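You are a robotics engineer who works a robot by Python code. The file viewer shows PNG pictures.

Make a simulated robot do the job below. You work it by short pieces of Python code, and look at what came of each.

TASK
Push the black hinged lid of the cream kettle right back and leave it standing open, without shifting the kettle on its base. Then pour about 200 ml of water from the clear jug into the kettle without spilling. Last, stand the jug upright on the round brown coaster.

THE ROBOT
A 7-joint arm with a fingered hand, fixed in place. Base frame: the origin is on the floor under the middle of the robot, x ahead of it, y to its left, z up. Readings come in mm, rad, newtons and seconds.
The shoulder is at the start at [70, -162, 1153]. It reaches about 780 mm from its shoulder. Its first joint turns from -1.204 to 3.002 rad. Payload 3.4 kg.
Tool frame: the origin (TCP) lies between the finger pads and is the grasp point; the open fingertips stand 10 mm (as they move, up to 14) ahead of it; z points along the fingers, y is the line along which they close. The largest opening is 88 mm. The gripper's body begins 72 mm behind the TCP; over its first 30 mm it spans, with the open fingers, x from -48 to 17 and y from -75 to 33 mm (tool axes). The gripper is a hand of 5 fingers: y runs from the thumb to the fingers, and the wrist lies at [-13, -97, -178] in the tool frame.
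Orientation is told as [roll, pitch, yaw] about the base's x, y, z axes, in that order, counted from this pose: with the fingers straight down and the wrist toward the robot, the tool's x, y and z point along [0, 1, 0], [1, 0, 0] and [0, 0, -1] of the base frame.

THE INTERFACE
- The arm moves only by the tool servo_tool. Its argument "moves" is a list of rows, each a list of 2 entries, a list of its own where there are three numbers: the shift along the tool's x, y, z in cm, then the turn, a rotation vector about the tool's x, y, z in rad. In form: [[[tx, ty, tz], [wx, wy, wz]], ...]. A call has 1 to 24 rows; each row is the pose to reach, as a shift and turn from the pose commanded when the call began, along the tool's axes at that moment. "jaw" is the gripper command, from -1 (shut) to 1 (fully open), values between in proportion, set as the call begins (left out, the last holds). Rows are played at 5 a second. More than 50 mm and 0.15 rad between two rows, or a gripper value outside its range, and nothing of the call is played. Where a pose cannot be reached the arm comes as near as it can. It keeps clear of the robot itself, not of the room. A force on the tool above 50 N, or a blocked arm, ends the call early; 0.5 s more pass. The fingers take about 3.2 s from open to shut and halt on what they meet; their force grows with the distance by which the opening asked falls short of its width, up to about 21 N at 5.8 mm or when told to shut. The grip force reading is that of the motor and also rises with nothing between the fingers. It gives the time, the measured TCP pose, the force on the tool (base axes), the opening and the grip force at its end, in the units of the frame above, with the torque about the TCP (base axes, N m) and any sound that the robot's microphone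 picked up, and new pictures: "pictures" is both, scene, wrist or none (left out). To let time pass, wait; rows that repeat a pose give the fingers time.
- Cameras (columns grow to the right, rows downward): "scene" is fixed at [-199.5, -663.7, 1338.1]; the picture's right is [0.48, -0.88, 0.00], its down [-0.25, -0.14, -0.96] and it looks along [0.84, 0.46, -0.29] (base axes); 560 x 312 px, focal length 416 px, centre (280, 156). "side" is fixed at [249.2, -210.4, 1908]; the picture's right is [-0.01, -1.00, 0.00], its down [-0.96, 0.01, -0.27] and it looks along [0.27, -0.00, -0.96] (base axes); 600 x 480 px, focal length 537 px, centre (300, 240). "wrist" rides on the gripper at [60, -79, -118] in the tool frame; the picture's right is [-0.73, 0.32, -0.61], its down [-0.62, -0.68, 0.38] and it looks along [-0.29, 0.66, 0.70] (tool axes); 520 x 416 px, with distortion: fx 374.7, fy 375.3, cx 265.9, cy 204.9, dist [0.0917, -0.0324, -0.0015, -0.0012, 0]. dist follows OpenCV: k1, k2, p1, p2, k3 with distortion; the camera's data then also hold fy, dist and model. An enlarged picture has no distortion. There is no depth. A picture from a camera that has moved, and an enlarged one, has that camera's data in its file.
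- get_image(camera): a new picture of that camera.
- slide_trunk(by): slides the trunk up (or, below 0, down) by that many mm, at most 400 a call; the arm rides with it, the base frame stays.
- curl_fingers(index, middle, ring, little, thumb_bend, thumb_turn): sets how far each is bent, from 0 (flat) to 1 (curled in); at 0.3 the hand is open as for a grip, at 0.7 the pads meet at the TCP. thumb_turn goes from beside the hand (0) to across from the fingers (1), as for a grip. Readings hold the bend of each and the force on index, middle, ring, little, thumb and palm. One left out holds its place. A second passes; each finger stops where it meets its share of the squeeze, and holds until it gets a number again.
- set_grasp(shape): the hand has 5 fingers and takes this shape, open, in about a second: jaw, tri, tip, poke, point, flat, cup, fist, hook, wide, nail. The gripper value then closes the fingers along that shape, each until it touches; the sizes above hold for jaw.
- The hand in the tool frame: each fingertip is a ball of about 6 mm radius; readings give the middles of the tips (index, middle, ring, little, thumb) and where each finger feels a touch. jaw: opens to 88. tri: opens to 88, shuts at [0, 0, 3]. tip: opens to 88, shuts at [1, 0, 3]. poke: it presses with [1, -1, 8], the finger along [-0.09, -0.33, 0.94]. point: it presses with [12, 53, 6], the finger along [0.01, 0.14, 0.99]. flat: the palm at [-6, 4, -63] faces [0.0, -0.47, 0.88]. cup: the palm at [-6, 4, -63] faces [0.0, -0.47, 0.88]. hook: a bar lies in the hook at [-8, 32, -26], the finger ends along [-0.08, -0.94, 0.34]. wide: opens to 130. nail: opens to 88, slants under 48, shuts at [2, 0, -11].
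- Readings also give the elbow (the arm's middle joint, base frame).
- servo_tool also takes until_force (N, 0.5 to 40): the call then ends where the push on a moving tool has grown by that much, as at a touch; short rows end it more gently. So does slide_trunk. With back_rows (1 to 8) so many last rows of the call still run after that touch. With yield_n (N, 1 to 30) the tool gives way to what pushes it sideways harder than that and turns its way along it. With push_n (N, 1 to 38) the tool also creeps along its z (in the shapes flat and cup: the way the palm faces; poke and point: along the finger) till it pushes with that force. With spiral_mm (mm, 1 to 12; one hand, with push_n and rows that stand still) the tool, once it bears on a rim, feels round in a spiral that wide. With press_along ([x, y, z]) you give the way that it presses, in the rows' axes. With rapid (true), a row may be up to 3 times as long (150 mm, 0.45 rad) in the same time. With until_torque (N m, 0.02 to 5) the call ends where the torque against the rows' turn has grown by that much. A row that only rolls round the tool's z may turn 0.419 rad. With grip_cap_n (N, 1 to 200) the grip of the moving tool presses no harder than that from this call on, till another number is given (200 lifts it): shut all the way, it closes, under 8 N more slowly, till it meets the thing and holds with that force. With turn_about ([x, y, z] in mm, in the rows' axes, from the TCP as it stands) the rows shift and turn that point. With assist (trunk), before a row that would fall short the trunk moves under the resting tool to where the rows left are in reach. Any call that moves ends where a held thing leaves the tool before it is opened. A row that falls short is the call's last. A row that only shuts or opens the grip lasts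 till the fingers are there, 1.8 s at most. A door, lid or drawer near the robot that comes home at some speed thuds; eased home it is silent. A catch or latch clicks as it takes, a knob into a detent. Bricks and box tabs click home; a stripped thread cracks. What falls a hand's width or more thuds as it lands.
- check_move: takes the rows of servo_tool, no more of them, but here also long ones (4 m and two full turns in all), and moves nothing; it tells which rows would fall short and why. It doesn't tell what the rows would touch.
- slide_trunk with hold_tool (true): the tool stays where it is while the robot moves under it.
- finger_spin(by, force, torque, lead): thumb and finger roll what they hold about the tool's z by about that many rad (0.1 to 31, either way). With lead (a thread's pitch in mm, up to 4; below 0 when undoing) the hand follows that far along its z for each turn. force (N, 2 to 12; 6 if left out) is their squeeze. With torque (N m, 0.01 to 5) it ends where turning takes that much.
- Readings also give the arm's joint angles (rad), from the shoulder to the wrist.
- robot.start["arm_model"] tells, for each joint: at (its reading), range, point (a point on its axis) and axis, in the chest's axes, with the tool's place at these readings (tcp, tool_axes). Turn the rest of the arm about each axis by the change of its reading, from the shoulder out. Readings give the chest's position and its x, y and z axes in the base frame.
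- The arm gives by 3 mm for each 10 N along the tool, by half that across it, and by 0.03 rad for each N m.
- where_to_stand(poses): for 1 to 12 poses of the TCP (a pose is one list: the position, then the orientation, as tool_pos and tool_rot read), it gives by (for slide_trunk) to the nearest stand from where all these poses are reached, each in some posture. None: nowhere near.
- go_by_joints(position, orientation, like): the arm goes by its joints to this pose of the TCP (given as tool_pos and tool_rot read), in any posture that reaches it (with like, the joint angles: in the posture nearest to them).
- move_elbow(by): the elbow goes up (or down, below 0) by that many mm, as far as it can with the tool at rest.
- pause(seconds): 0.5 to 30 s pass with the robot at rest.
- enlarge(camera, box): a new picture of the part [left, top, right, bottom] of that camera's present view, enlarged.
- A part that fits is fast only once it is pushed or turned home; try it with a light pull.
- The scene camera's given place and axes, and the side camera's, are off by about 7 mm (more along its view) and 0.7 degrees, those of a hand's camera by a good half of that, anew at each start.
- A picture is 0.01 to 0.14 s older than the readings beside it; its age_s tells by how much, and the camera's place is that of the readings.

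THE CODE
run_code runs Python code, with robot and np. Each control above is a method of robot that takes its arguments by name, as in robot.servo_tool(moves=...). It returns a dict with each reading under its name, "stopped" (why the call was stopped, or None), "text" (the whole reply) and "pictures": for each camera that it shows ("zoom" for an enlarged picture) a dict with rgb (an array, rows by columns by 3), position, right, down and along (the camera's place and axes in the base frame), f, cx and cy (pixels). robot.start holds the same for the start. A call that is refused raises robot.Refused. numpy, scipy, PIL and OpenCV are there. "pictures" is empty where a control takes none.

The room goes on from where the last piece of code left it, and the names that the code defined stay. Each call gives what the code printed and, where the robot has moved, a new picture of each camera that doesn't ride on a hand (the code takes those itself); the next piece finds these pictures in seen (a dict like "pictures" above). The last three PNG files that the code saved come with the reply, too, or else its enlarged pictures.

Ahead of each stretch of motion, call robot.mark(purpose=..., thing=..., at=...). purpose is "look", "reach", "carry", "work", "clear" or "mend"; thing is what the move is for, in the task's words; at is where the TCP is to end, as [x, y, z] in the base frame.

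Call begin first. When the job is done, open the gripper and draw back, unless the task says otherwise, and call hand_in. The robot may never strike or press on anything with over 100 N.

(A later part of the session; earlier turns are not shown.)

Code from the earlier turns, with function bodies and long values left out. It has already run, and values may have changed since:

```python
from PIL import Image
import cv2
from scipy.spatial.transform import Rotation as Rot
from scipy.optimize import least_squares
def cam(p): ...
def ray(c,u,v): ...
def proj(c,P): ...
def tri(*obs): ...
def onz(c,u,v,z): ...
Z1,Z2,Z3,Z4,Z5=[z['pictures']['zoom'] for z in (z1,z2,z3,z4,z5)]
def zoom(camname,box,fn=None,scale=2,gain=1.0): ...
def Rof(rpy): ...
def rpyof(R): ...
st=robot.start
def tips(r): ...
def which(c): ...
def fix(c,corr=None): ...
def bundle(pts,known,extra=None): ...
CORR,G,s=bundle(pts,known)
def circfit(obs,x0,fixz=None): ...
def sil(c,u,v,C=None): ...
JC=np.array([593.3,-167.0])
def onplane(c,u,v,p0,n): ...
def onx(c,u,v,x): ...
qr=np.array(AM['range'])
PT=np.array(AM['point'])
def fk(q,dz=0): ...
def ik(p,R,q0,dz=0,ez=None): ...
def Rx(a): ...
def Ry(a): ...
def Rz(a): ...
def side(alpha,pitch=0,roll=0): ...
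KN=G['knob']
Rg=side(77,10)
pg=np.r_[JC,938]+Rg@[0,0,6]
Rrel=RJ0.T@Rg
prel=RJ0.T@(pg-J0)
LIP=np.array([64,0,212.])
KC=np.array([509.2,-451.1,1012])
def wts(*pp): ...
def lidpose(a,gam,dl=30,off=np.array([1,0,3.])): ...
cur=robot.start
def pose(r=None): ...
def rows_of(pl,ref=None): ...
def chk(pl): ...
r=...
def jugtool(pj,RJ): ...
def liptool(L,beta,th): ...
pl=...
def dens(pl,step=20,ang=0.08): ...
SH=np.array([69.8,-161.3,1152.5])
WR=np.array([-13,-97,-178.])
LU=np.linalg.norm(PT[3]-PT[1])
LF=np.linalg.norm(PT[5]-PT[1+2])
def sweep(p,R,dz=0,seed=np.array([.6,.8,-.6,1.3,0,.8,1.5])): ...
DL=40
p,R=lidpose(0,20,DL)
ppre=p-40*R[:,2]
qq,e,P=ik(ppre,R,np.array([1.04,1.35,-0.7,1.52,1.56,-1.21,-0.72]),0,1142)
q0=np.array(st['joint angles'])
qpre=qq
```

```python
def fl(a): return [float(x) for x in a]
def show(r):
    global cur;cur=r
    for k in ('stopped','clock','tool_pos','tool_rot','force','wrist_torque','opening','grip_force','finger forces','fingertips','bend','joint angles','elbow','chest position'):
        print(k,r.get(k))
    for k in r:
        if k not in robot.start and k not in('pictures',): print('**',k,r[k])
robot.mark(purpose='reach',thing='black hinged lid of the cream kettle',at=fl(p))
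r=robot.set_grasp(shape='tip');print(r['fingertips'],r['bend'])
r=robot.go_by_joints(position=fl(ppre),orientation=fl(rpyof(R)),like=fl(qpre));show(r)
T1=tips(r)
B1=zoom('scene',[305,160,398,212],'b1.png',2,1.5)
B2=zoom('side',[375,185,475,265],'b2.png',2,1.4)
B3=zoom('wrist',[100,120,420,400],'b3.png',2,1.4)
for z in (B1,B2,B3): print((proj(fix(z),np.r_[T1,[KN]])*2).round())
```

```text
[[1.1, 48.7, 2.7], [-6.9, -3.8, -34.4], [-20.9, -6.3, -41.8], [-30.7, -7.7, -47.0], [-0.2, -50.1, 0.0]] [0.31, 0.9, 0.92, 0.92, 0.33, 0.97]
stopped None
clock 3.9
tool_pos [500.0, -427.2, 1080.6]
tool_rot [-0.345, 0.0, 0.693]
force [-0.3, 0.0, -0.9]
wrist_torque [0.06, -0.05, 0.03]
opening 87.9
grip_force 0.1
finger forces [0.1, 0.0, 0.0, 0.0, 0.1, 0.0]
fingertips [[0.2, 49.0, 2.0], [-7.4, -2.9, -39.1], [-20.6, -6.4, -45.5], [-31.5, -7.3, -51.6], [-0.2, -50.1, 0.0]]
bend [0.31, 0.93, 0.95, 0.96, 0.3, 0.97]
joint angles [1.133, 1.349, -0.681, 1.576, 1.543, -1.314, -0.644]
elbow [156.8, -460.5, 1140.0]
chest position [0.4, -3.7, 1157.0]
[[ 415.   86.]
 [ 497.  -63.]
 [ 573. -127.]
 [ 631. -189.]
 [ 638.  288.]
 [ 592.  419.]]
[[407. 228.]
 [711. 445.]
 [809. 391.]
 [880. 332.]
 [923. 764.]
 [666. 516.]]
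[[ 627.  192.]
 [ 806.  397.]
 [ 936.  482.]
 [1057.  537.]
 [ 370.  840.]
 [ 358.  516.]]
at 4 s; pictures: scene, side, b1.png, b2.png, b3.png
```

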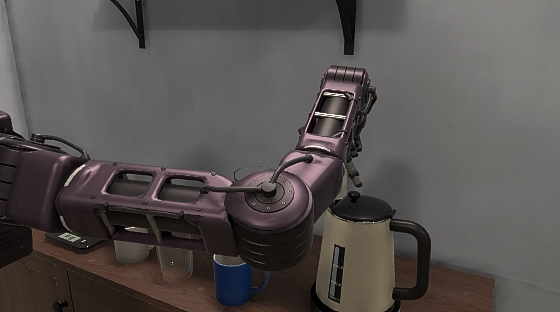

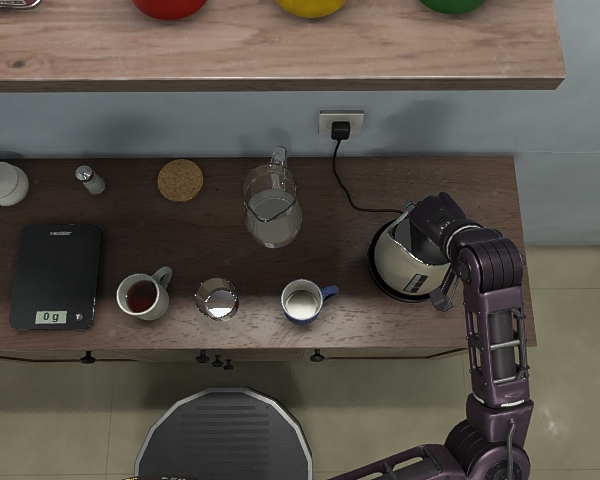

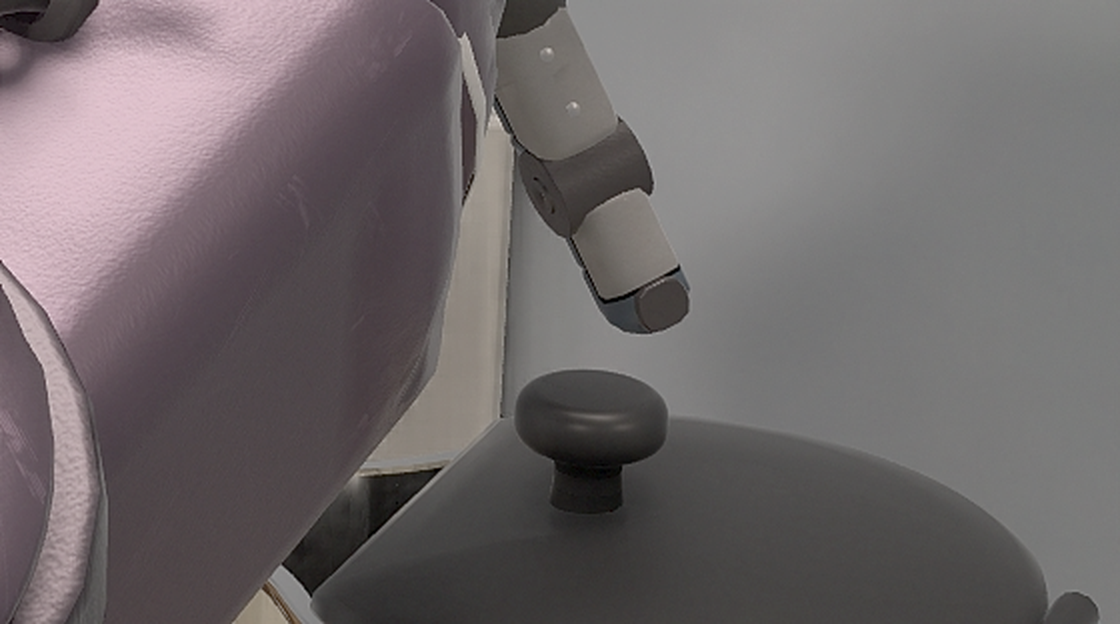

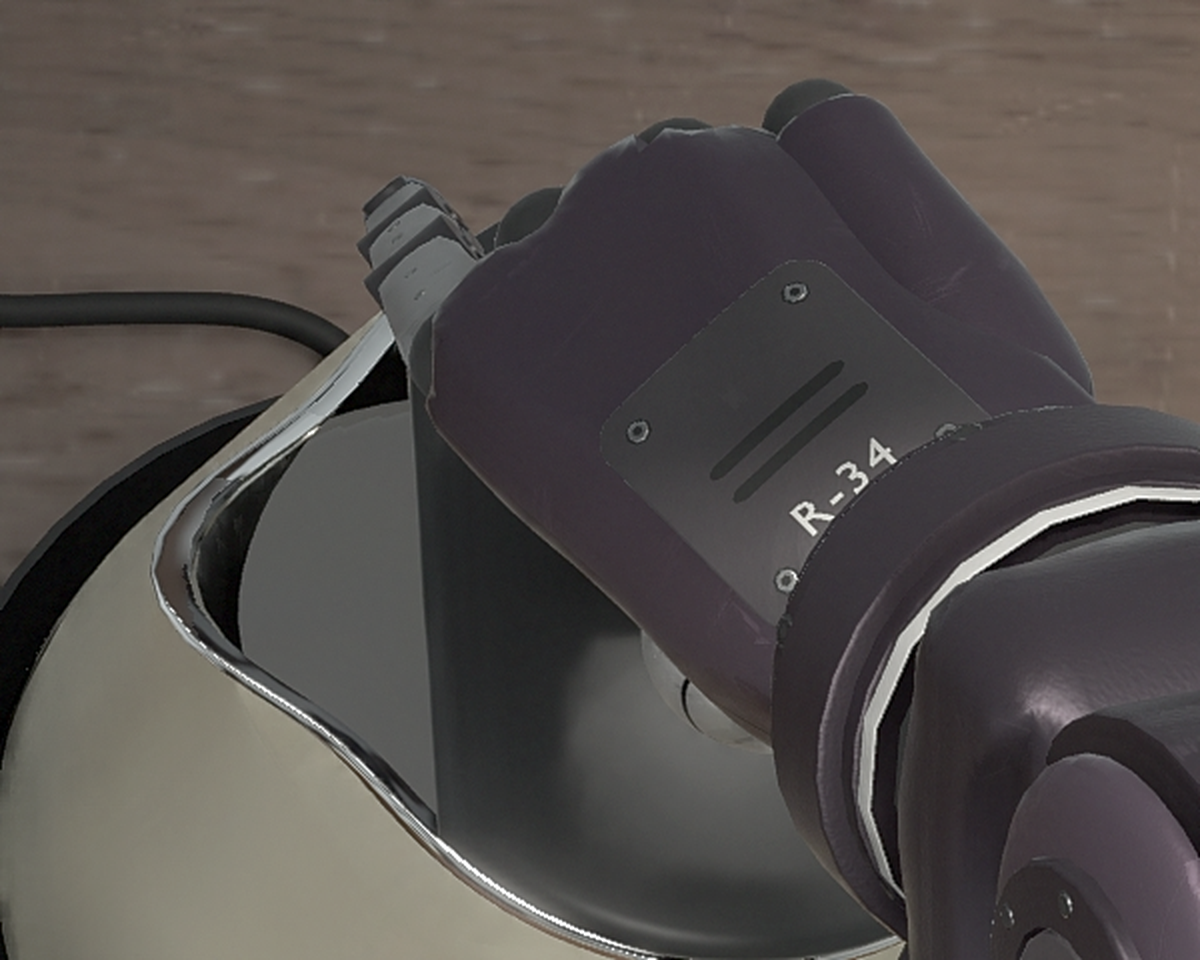

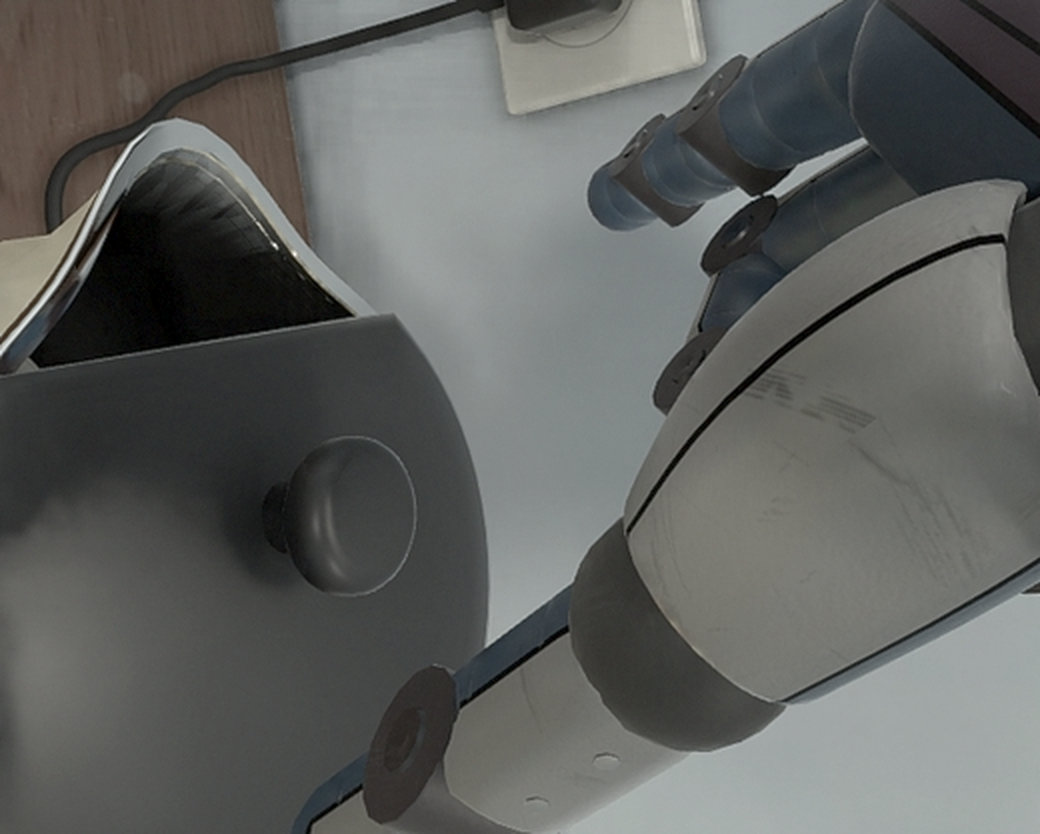

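```python
OFF=np.array([0.3,0,2.5])
def lp(a,g1=70): return lidpose(a,20+min(a,115)*(g1-20)/105,DL,OFF)
pl=[lp(a) for a in (0,15,30,45,60,75,90,100,110,120)]
print(chk(pl)['text'])
pe,Re=lp(108)
pl=[lp(a) for a in (0,30,60,90,108)]+[(pe-25*Re[:,2],Re),(np.array([420,-520,1150]),Re),(np.array([460,-330,1100]),side(50,20)),(np.r_[JC,975]+side(45,10)@[0,0,-70],side(45,10)),(pg,Rg),(pg+[0,0,130],Rg)]
pl+=[jugtool(np.array([520,-180,960]),Rz(110)),jugtool(np.array([400,-290,1000]),Rz(60)@Ry(15)),liptool(KC+[-30,20,130],30,45),liptool(KC+[-20,-8,30],25,65),liptool(KC+[-20,-8,30],25,85)]
pl+=[liptool(KC+[-30,20,130],30,45),jugtool(np.array([400,-290,1000]),Rz(60)@Ry(15)),jugtool(np.array([560,-100,930]),Rz(110)),jugtool(np.array([688,42,804]),Rz(115))]
print(chk(pl)['text'])
```

```text
every row is in reach
fingertips at the last pose, as now bent (base frame): [[546.0, -586.0, 1097.0], [482.0, -599.0, 1085.0], [478.0, -613.0, 1077.0], [476.0, -623.0, 1073.0], [470.0, -555.0, 1042.0]]
would fall short: row 12, 13, 14, 18, 19, 20 (row 12: joint 6 at its end (1 is at the shoulder); short by 16.0 mm and 0.244 rad; another posture of the arm reaches the last pose; with assist the robot looks for a place from which the rows are in reach)
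fingertips at the last pose, as now bent (base frame): [[712.0, -1.0, 940.0], [653.0, 31.0, 940.0], [644.0, 30.0, 928.0], [636.0, 28.0, 919.0], [673.0, 90.0, 940.0]]
at 4 s; pictures: scene, side
```

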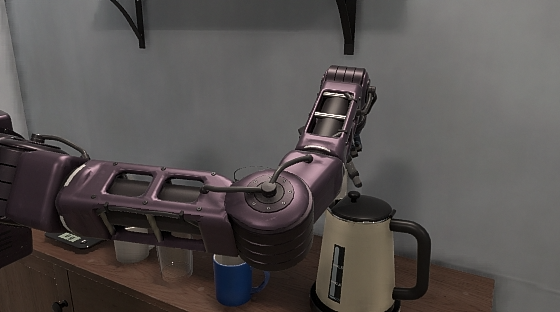

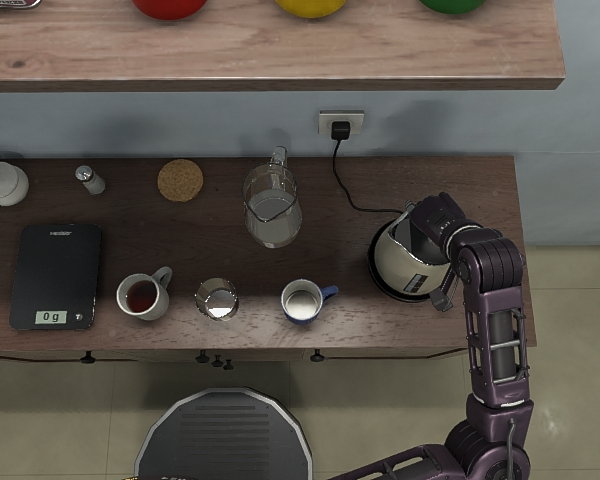

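```python
def ease(n): 
    t=np.arange(1,n+1)/n;return t*t*(3-2*t)
def line(p1,R1,n,ref=None):
    p0,Ra=pose() if ref is None else ref;rv=Rot.from_matrix(Ra.T@R1).as_rotvec()
    return [(p0+(p1-p0)*s,Ra@Rot.from_rotvec(rv*s).as_matrix()) for s in ease(n)]
def go(pl,quiet=False,**kw):
    global cur
    r=robot.servo_tool(moves=rows_of(pl),**kw)
    if quiet: cur=r
    else: show(r)
    return r
KN=G['knob']+np.array([0,0,-1.0])
p,R=lp(0)
r=go(line(p,R,9),jaw=-0.1)
T1=tips(r)
B1=zoom('scene',[305,160,398,212],'b1.png',2,1.5)
B3=zoom('wrist',[100,120,420,400],'b3.png',2,1.4)
print(T1[[0,4]],T1[[0,4]].mean(0))
for z in (B1,B3): print((proj(fix(z),np.r_[T1[[0,4]],[G['knob']]])*2).round())
```

```text
stopped None
clock 6.0
tool_pos [506.7, -438.8, 1040.0]
tool_rot [-0.351, 0.002, 0.702]
force [0.0, 0.2, -0.7]
wrist_torque [-0.01, 0.0, 0.01]
opening 39.9
grip_force 0.1
finger forces [0.1, 0.1, 0.1, 0.0, 0.1, 0.1]
fingertips [[0.2, 25.3, 3.0], [-7.4, -2.9, -39.1], [-20.6, -6.4, -45.5], [-31.5, -7.3, -51.6], [0.3, -27.1, 2.1]]
bend [0.51, 0.93, 0.95, 0.96, 0.51, 1.0]
joint angles [1.028, 1.363, -0.703, 1.543, 1.562, -1.185, -0.716]
elbow [149.7, -457.5, 1133.9]
chest position [0.4, -3.7, 1157.0]
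** joints allow a turn about the tool's z of [1.222, -0.349]
[[ 526.558 -423.111 1037.064]
 [ 486.289 -456.639 1037.979]] [ 506.424 -439.875 1037.521]
[[535. 376.]
 [657. 498.]
 [592. 419.]]
[[571. 316.]
 [435. 645.]
 [530. 448.]]
at 6 s; pictures: scene, side, b1.png, b3.png
```

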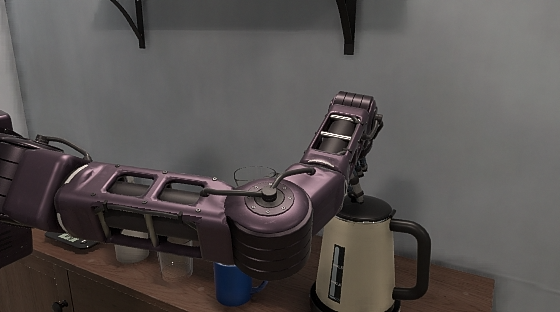

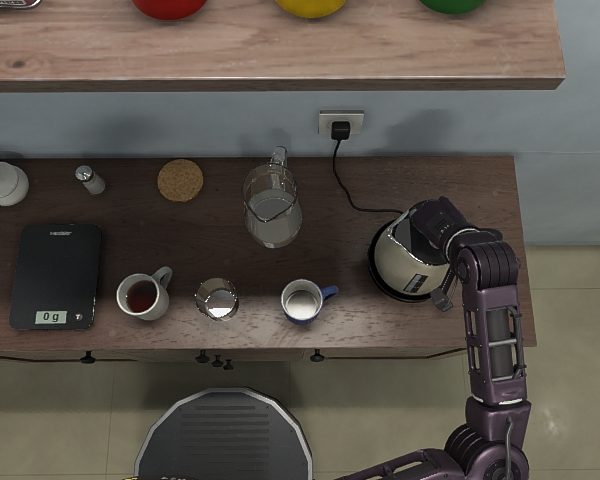

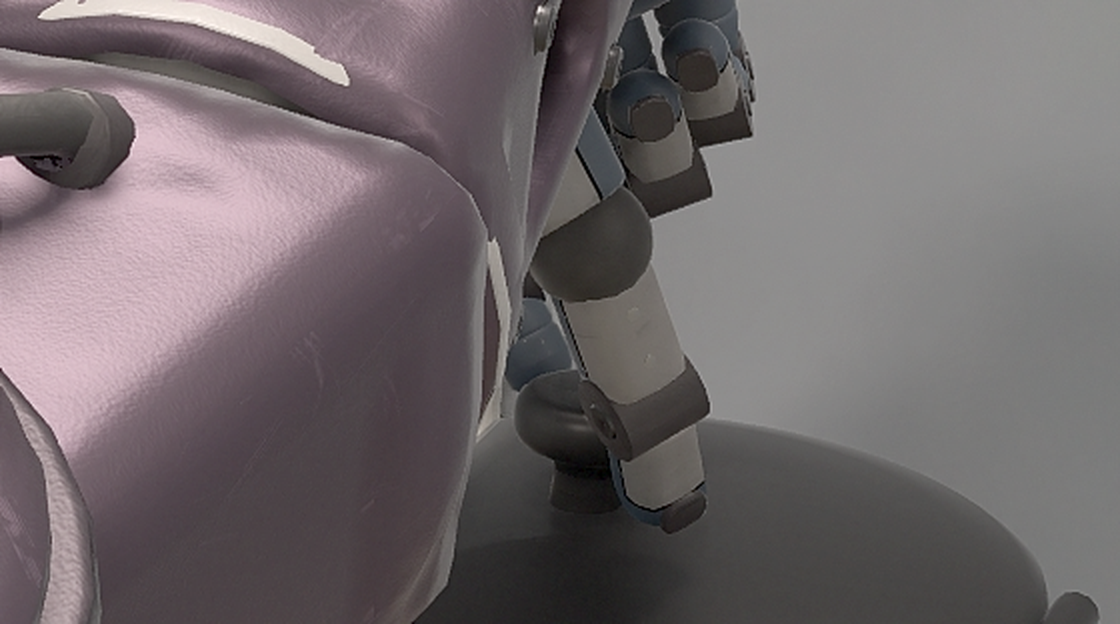

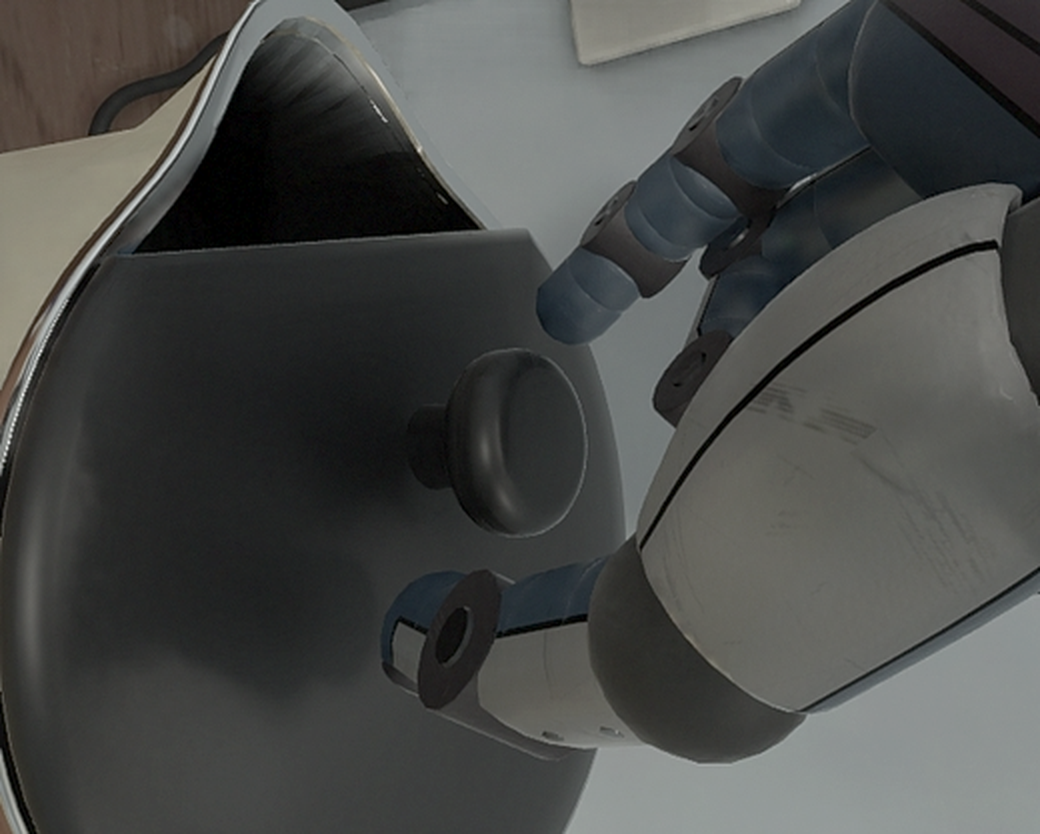

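```python
p0,Ra=pose(robot.start);Wc=robot.start['pictures']['wrist']
CAMP=Ra.T@(Wc['position']-p0);CAMR=Ra.T@np.array([Wc['right'],Wc['down'],Wc['along']]).T
print(CAMP)
def campose(c):
    R=np.array([c['right'],c['down'],c['along']]).T@CAMR.T;U,_,V=np.linalg.svd(R);R=U@V
    return c['position']-R@CAMP,R
pc,Rc=campose(B3);print(pc,rpyof(Rc),'target',p)
print(robot.check_move(moves=[[[0,0,0],[0,0,0]]])['text'])
k=tri((fix(B1),591/2,417/2),(fix(B3),517/2,442/2));i=tri((fix(B1),540/2,356/2),(fix(B3),570/2,310/2));t=tri((fix(B1),662/2,481/2),(fix(B3),440/2,630/2))
print(k,i,t,(i[0]+t[0])/2)
g=robot.get_image(camera='wrist');print(g.keys())
```

```text
[  60.028  -79.793 -115.86 ]
[ 506.119 -438.281 1041.099] [-0.349  0.001  0.703] target [ 508.223 -438.202 1040.682]
every row is in reach
fingertips at the last pose, as now bent (base frame): [[529.0, -423.0, 1037.0], [501.0, -436.0, 1079.0], [506.0, -446.0, 1091.0], [510.0, -452.0, 1100.0], [488.0, -457.0, 1038.0]]
(array([ 507.879, -438.081, 1038.89 ]), [1.0, 1.0]) (array([ 525.563, -422.936, 1039.462]), [1.7, 1.7]) (array([ 488.046, -455.902, 1038.937]), [1.3, 1.3]) [ 506.805 -439.419 1039.199]
dict_keys(['stopped', 'text', 'taken', 'pictures'])
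at 6 s; pictures: scene, side
```

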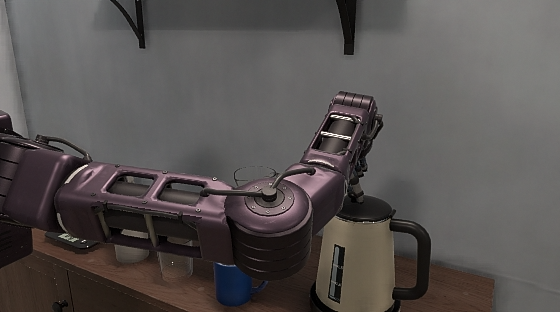

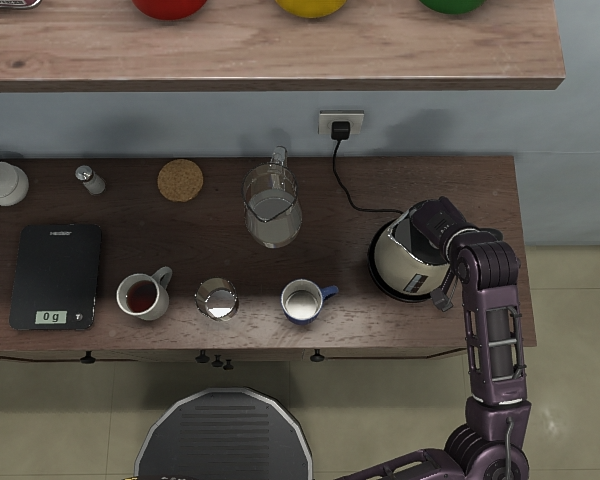

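```python
p0,Ra=pose()
tgt=(p0+np.array([1.0,1.1,-1.0]),Ra)
r=go([tgt]*7,jaw=-1,grip_cap_n=3)
B1=zoom('scene',[305,160,398,212],'b1.png',2,1.5)
B3=zoom('wrist',[100,120,420,400],'b3.png',2,1.4)
print(tips(r)[[0,4]])
```

```text
stopped None
clock 7.8
tool_pos [509.8, -437.4, 1039.6]
tool_rot [-0.351, 0.002, 0.702]
force [-0.2, -1.0, 0.4]
wrist_torque [-0.01, 0.02, -0.01]
opening 19.4
grip_force 2.2
finger forces [3.5, 0.0, 0.1, 0.0, 3.5, 0.0]
fingertips [[0.3, 13.4, 3.5], [-8.0, -2.9, -43.6], [-21.0, -5.9, -49.3], [-29.9, -6.7, -53.9], [0.2, -18.7, 2.9]]
bend [0.62, 0.96, 0.98, 0.99, 0.6, 1.0]
joint angles [1.03, 1.358, -0.703, 1.541, 1.555, -1.187, -0.712]
elbow [152.1, -462.8, 1130.6]
chest position [0.5, -3.7, 1157.0]
** mean force [0.11, 0.24, 0.23]
** touch [[-0.9, 11.5, 3.4], None, None, None, [0.3, -12.7, 3.9]]
** joints allow a turn about the tool's z of [1.222, -0.349]
[[ 520.622 -429.455 1036.183]
 [ 496.04  -450.097 1036.845]]
at 8 s; pictures: scene, side, b1.png, b3.png
```

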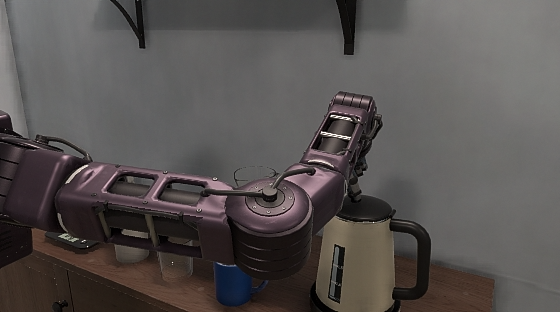

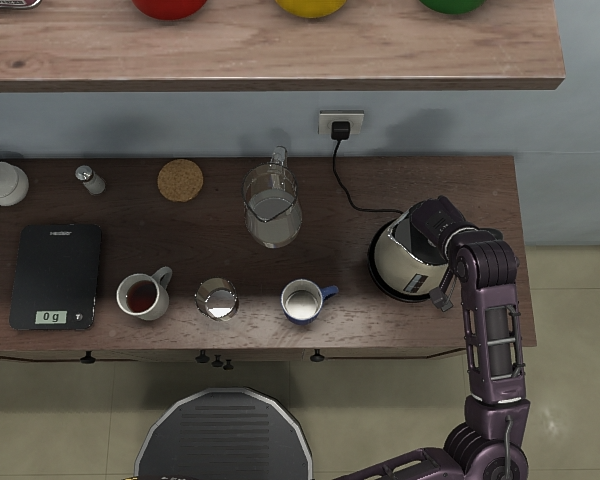

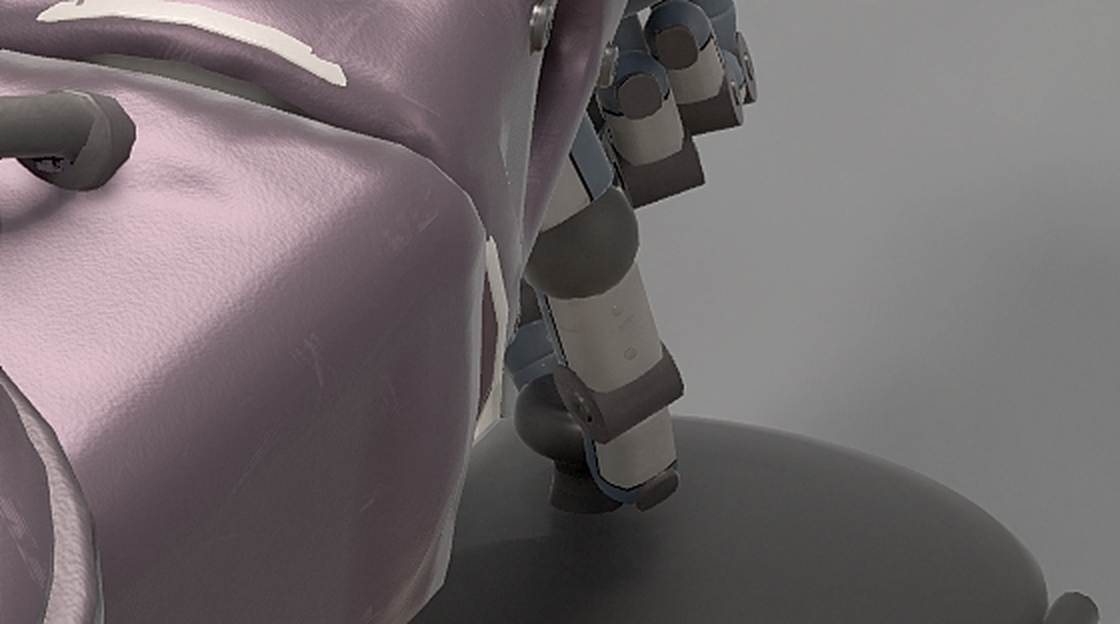

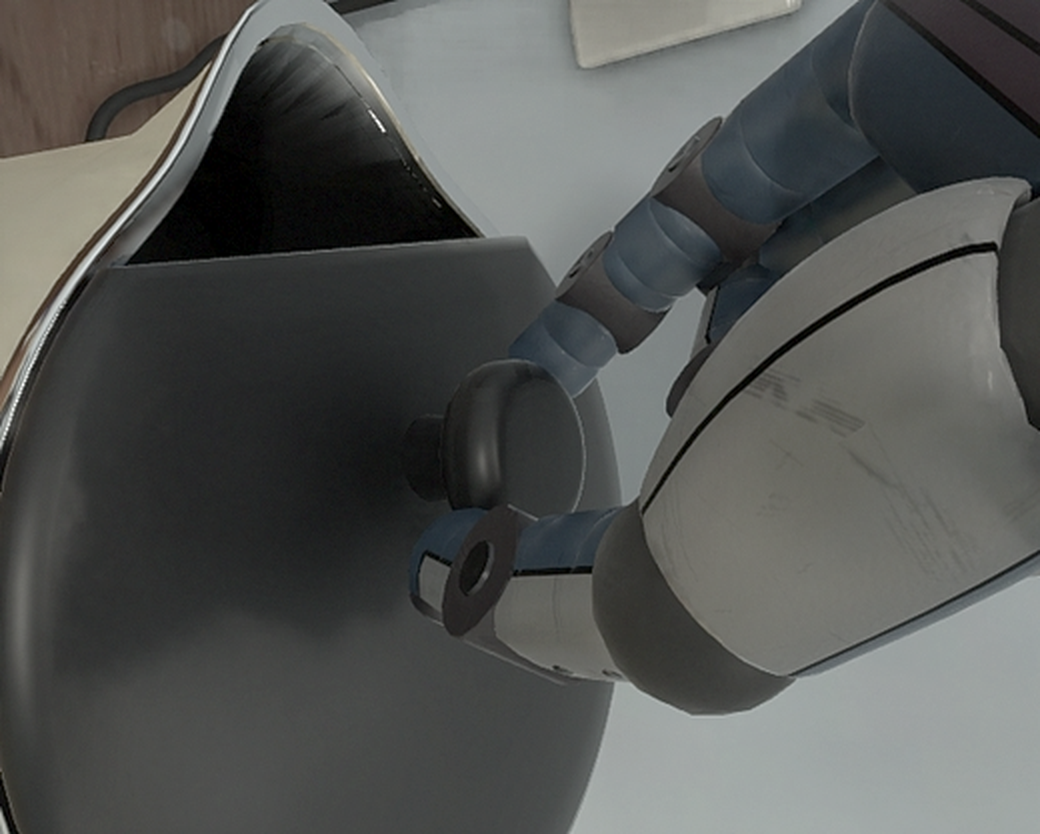

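```python
CMD=(np.array([508.6,-437.3,1039.6]),Rof([-0.350,0.0015,0.702]))
def go(pl,quiet=False,**kw):
    global cur,CMD
    r=robot.servo_tool(moves=rows_of(pl,CMD),**kw)
    CMD=pl[-1] if r['stopped'] is None else pose(r)
    if quiet: cur=r
    else: show(r)
    print('   meas-cmd',(pose(r)[0]-CMD[0]).round(1),Rot.from_matrix(pose(r)[1]@CMD[1].T).as_rotvec().round(3))
    return r
def chk(pl): return robot.check_move(moves=rows_of(pl,CMD))
OFF=np.array([0,-1,3.4]);KN=CMD[0]+CMD[1]@OFF;HG=np.array([508.4,-512.7,1016.3]);RL0=CMD[1].copy()
def lp(a):
    u=RL0[:,1]
    R=Rx(a)@Rot.from_rotvec(-u*np.radians(min(a,115)*48/105)).as_matrix()@RL0
    return HG+Rx(a)@(KN-HG)-R@OFF,R
print(KN,lp(105)[0],rpyof(lp(105)[1]),rpyof(lidpose(105,68,40)[1]))
robot.mark(purpose='work',thing='black hinged lid of the cream kettle',at=fl(lp(105)[0]))
angs=[1,3,6,9.5,13,16.5,20,23.5,27,30.5,34,37.5,41,44.5,48]
r=go([lp(a) for a in angs],until_force=4)
B1=zoom('scene',[290,140,430,240],'b1.png',2,1.5)
B3=zoom('wrist',[100,120,420,400],'b3.png',2,1.4)
```

```text
[ 508.586 -438.839 1036.408] [ 507.314 -553.256 1085.062] [ 0.719 -0.674 -0.214] [ 0.72  -0.67  -0.214]
stopped None
clock 11.3
tool_pos [508.3, -479.1, 1089.1]
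tool_rot [-0.034, -0.499, 0.522]
force [1.1, -0.5, 0.1]
wrist_torque [0.0, 0.0, 0.03]
opening 18.2
grip_force 3.4
finger forces [3.2, 0.1, 0.0, 0.0, 2.5, 0.0]
fingertips [[0.3, 13.4, 3.5], [-7.3, -3.4, -44.4], [-21.3, -5.1, -51.3], [-30.4, -6.0, -56.5], [-1.0, -17.5, 2.6]]
bend [0.62, 0.97, 0.99, 1.0, 0.61, 1.0]
joint angles [0.855, 1.435, -0.541, 1.211, 2.224, -1.033, -0.96]
elbow [131.0, -466.0, 1137.4]
chest position [0.5, -4.1, 1157.0]
** touch [[0.7, 10.2, 3.6], None, None, None, [1.0, -13.1, 3.8]]
** joints allow a turn about the tool's z of [1.571, -0.349]
   meas-cmd [ 0.4 -0.6  1. ] [-0.003 -0.001  0.004]
at 11 s; pictures: scene, side, b1.png, b3.png
```

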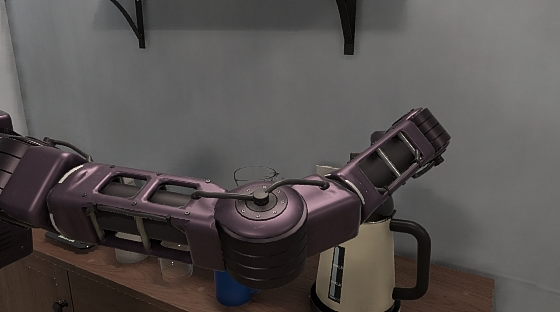

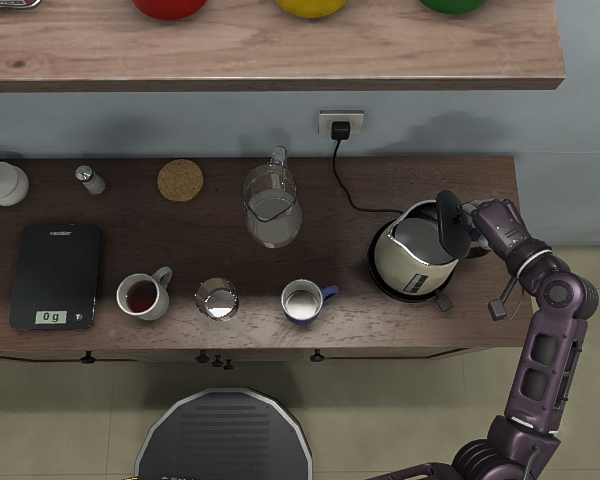

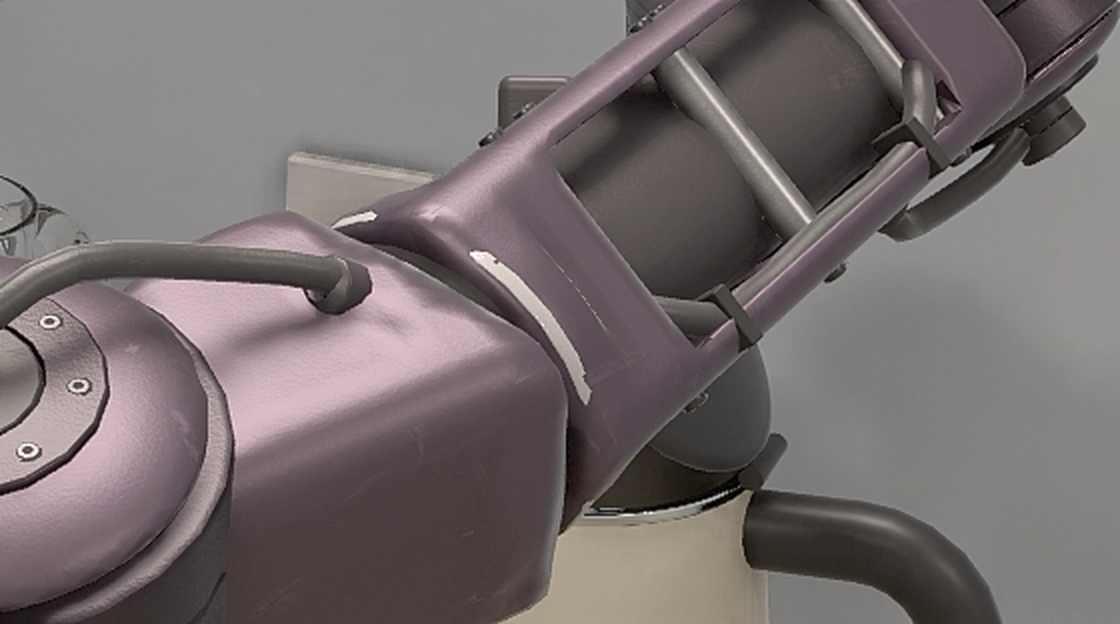

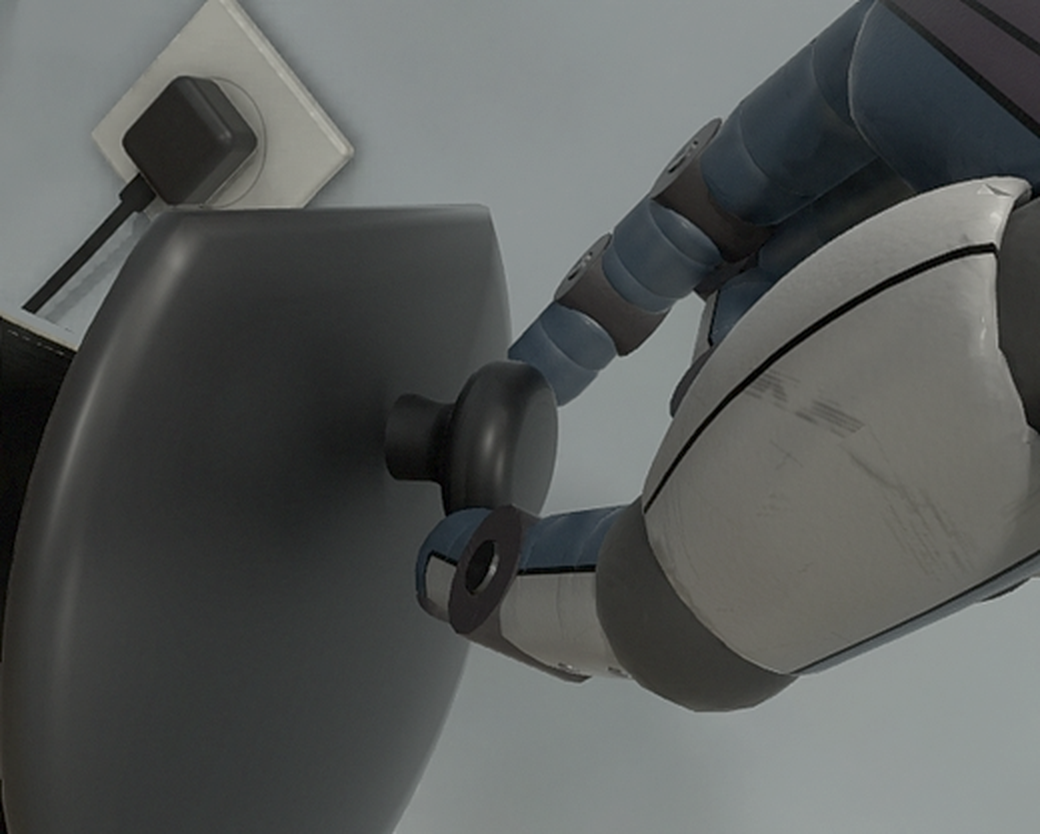

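```python
angs=[51,54.5,58,61.5,65,68.5,72,75.5,79,82.5,86,89,91]
r=go([lp(a) for a in angs],until_force=3)
B2=zoom('side',[360,160,560,320],'b2.png',2,1.4)
B3=zoom('wrist',[100,120,420,400],'b3.png',2,1.4)
```

```text
stopped stopped in row 13: the held thing left the tool; the commanded pose is now the measured one
clock 14.4
tool_pos [507.5, -537.0, 1093.2]
tool_rot [0.513, -0.702, -0.012]
force [-0.8, -0.1, -0.1]
wrist_torque [0.0, 0.02, -0.01]
opening 13.2
grip_force 0.1
finger forces [0.0, 0.1, 0.1, 0.0, 0.2, 0.0]
fingertips [[0.4, 7.2, 2.0], [-7.3, -3.4, -44.4], [-21.3, -5.1, -51.3], [-30.4, -6.0, -56.5], [0.0, -11.8, 2.8]]
bend [0.7, 0.97, 0.99, 1.0, 0.63, 1.0]
joint angles [0.749, 1.386, -0.469, 0.89, 2.599, -1.025, -0.935]
elbow [136.3, -463.9, 1119.8]
chest position [0.6, -4.4, 1151.8]
** joints allow a turn about the tool's z of [2.443, -0.175]
** stopped in row 13 the held thing left the tool; the commanded pose is now the measured one
   meas-cmd [0. 0. 0.] [0. 0. 0.]
at 15 s; pictures: scene, side, b2.png, b3.png
```

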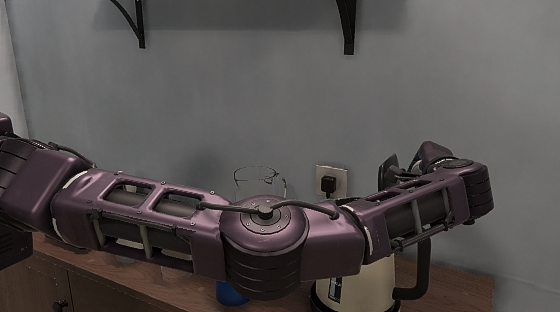

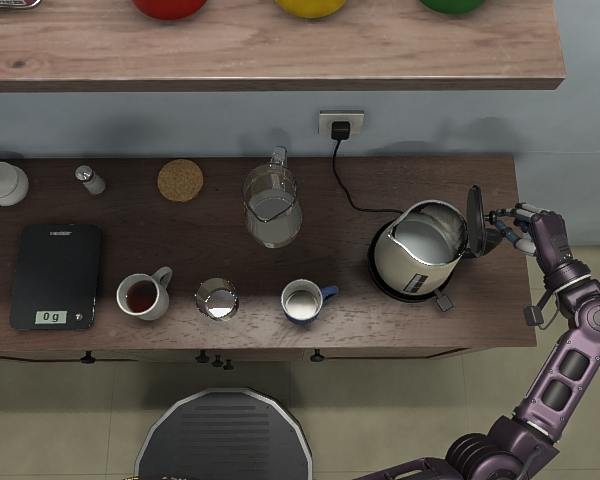

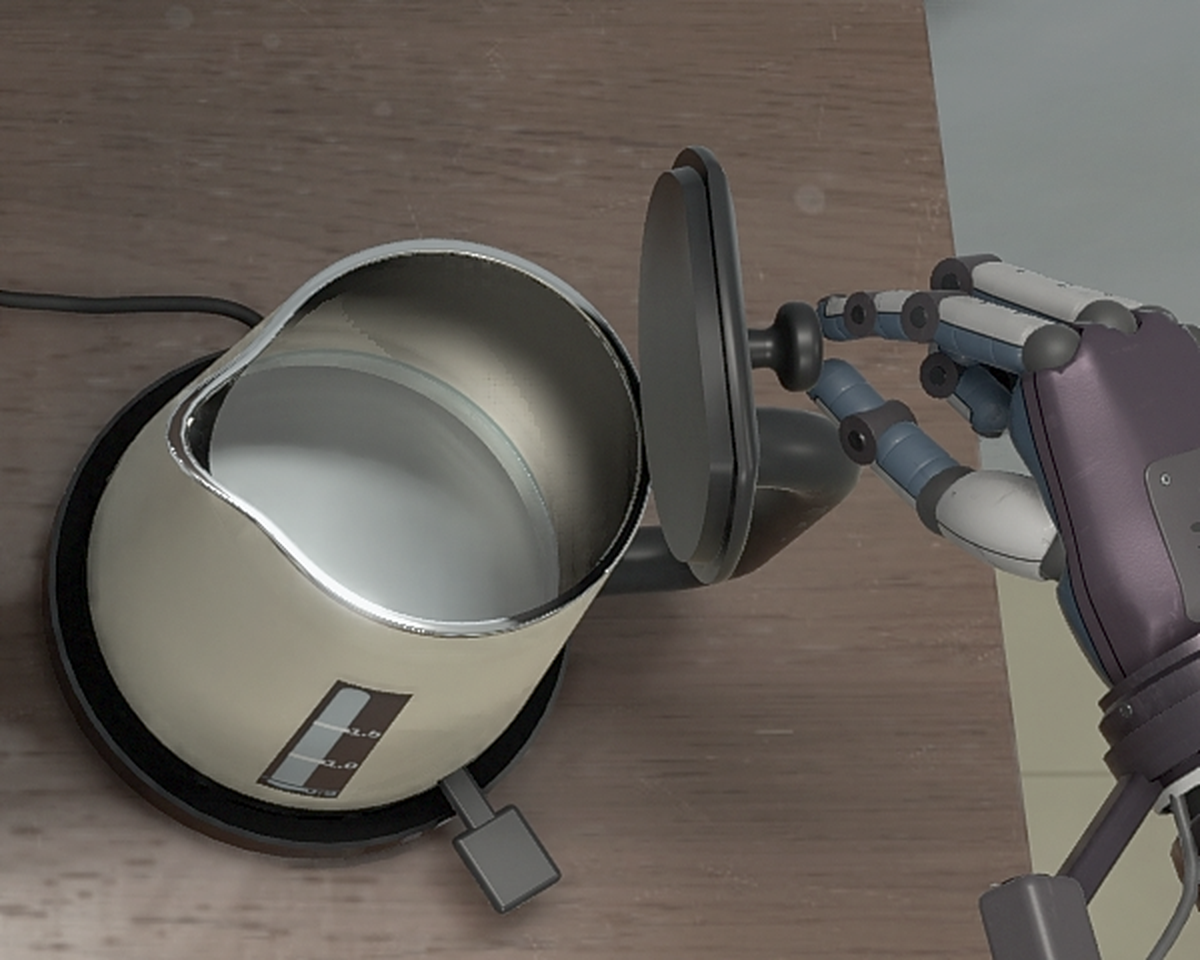

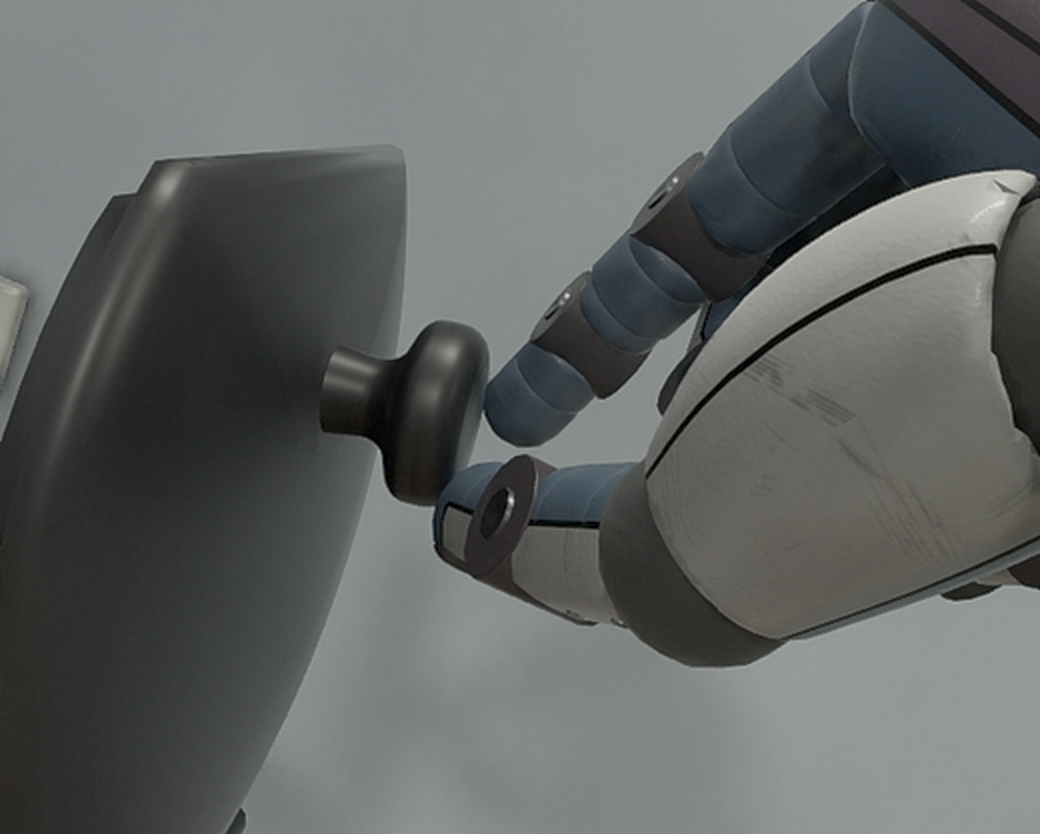

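```python
def lidang(P,P0):
    H=(G['hnear']+G['hfar'])/2
    return np.degrees(np.arctan2(P[2]-H[2],P[1]-H[1])-np.arctan2(P0[2]-H[2],P0[1]-H[1])),np.hypot(*(P-H)[1:]),np.hypot(*(P0-H)[1:])
k=tri((fix(B2),799/2,346/2),(fix(B3),436/2,413/2));print(k,lidang(k[0],G['knob']))
HV=(G['hnear']+G['hfar'])/2
for a in (76,78,80,82,84): print(a,(proj(fix(B2),[HV+Rx(a)@(G['knob']-HV),HV+Rx(a)@(G['lidc1']-HV)])*2).round().ravel())
Z1b=zoom('side',[350,180,520,330])
im=np.concatenate([Z1['rgb'],Z1b['rgb']],1);Image.fromarray(im).save('cmp.png')
def shift(a,b,box):
    x0,y0,x1,y1=box
    A=cv2.cvtColor(a['rgb'],cv2.COLOR_RGB2GRAY)[y0:y1,x0:x1].astype(np.float32);B=cv2.cvtColor(b['rgb'],cv2.COLOR_RGB2GRAY)[y0:y1,x0:x1].astype(np.float32)
    return cv2.phaseCorrelate(A,B,cv2.createHanningWindow(A.shape[::-1],cv2.CV_32F))
print(shift(Z1,Z1b,(180,285,300,375)),shift(Z1,Z1b,(285,345,375,430)),shift(Z1,Z1b,(135,130,200,210)))
B1=zoom('scene',[340,125,480,225],'b1.png',2,1.5)
```

```text
(array([ 508.951, -526.306, 1092.424]), [0.4, 0.4]) (np.float64(83.51348578198076), np.float64(76.61173385010778), np.float64(77.35848029289812))
76 [765. 345. 699. 470.]
78 [775. 345. 714. 469.]
80 [785. 346. 728. 468.]
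82 [795. 346. 743. 467.]
84 [804. 346. 758. 467.]
((0.21755944740188227, 0.07340363268370709), 0.9398148718586674) ((0.00607233861924783, -0.0025863067574505294), 0.9939610669642319) ((0.003702322262391533, 0.45127696439555365), 0.9067256247831715)
at 15 s; pictures: cmp.png, b1.png
```

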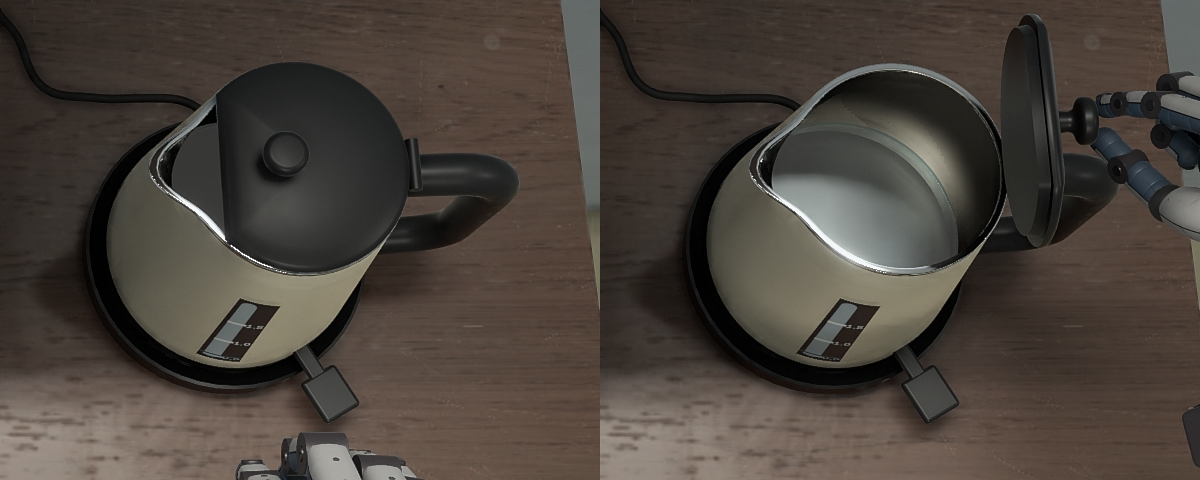

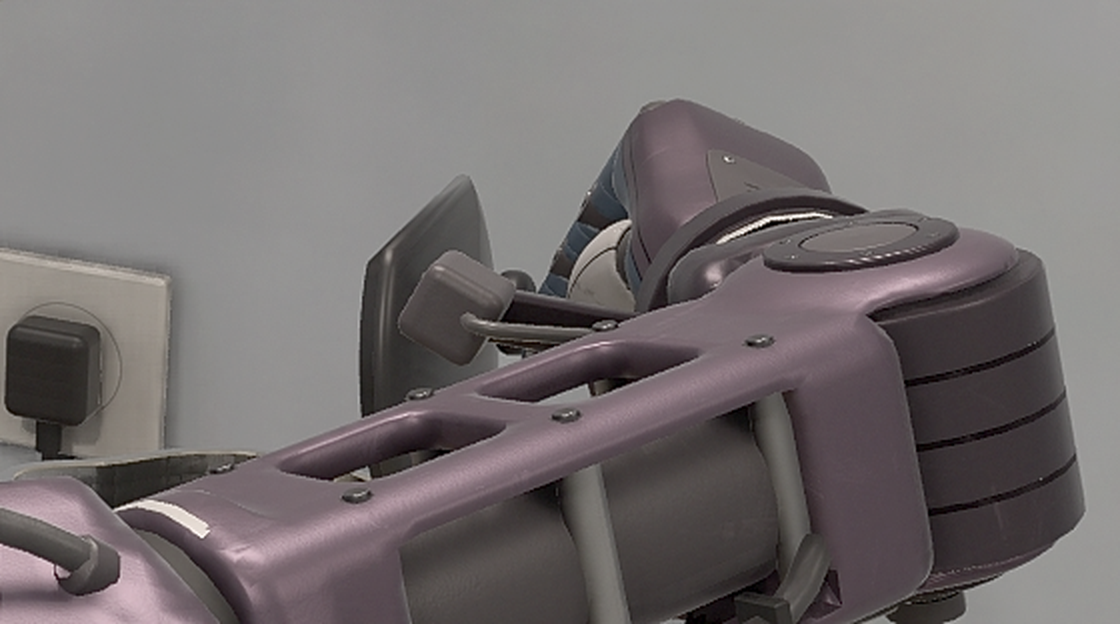

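```python
p0,Ra=pose()
for n,u,v,xt in [('iMCP',1050,348,11),('iPIP',920,315,13),('iDIP',858,314,9),('itip',836,318,.4),('tIP',857,438,9),('tMCP',945,500,0),('tCMC',1065,548,0),('mMCP',1108,320,-8),('mPIP',952,276,0),('mDIP',940,373,0),('cuff',1175,720,-13)]:
    P=onplane(fix(B2),u/2,v/2,p0+Ra[:,0]*xt,Ra[:,0]);print(n,(Ra.T@(P-p0)).round())
from scipy.interpolate import CubicSpline,PchipInterpolator
from scipy.spatial.transform import RotationSpline
def spline(wp,n=None,vmax=40,wmax=0.12,ramp=3,endramp=None):
    P=np.array([w[0] for w in wp]);Q=Rot.from_matrix(np.array([w[1] for w in wp]))
    d=np.hypot(np.linalg.norm(np.diff(P,axis=0),axis=1)/vmax,(Q[:-1].inv()*Q[1:]).magnitude()/wmax)
    t=np.r_[0,np.cumsum(d)];cs=CubicSpline(t,P,bc_type='natural');rs=RotationSpline(t,Q)
    tt=np.linspace(0,t[-1],600);PP=cs(tt);QQ=rs(tt)
    ds=np.maximum(np.linalg.norm(np.diff(PP,axis=0),axis=1)/vmax,(QQ[:-1].inv()*QQ[1:]).magnitude()/wmax);s=np.r_[0,np.cumsum(ds)]
    er=ramp if endramp is None else endramp
    def prof(n): 
        k=np.arange(n)+.5;return np.minimum(1,np.minimum(k/max(ramp,.01),(n-k)/max(er,.01)))
    if n is None:
        n=1
        while prof(n).sum()<s[-1]: n+=1
    v=prof(n);sk=np.cumsum(v)/v.sum()*s[-1];tk=np.interp(sk,s,tt)
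    return [(cs(a),rs(a).as_matrix()) for a in tk]
```

```text
iMCP [ 11.  27. -69.]
iPIP [ 13.  23. -32.]
iDIP [  9.  15. -10.]
itip [0. 8. 3.]
tIP [  9. -17. -16.]
tMCP [  0. -28. -39.]
tCMC [  0. -26. -76.]
mMCP [ -8.  31. -69.]
mPIP [  0.  31. -29.]
mDIP [ -0.   5. -31.]
cuff [ -13.  -64. -107.]
at 15 s; pictures: none, as the robot has not moved
```

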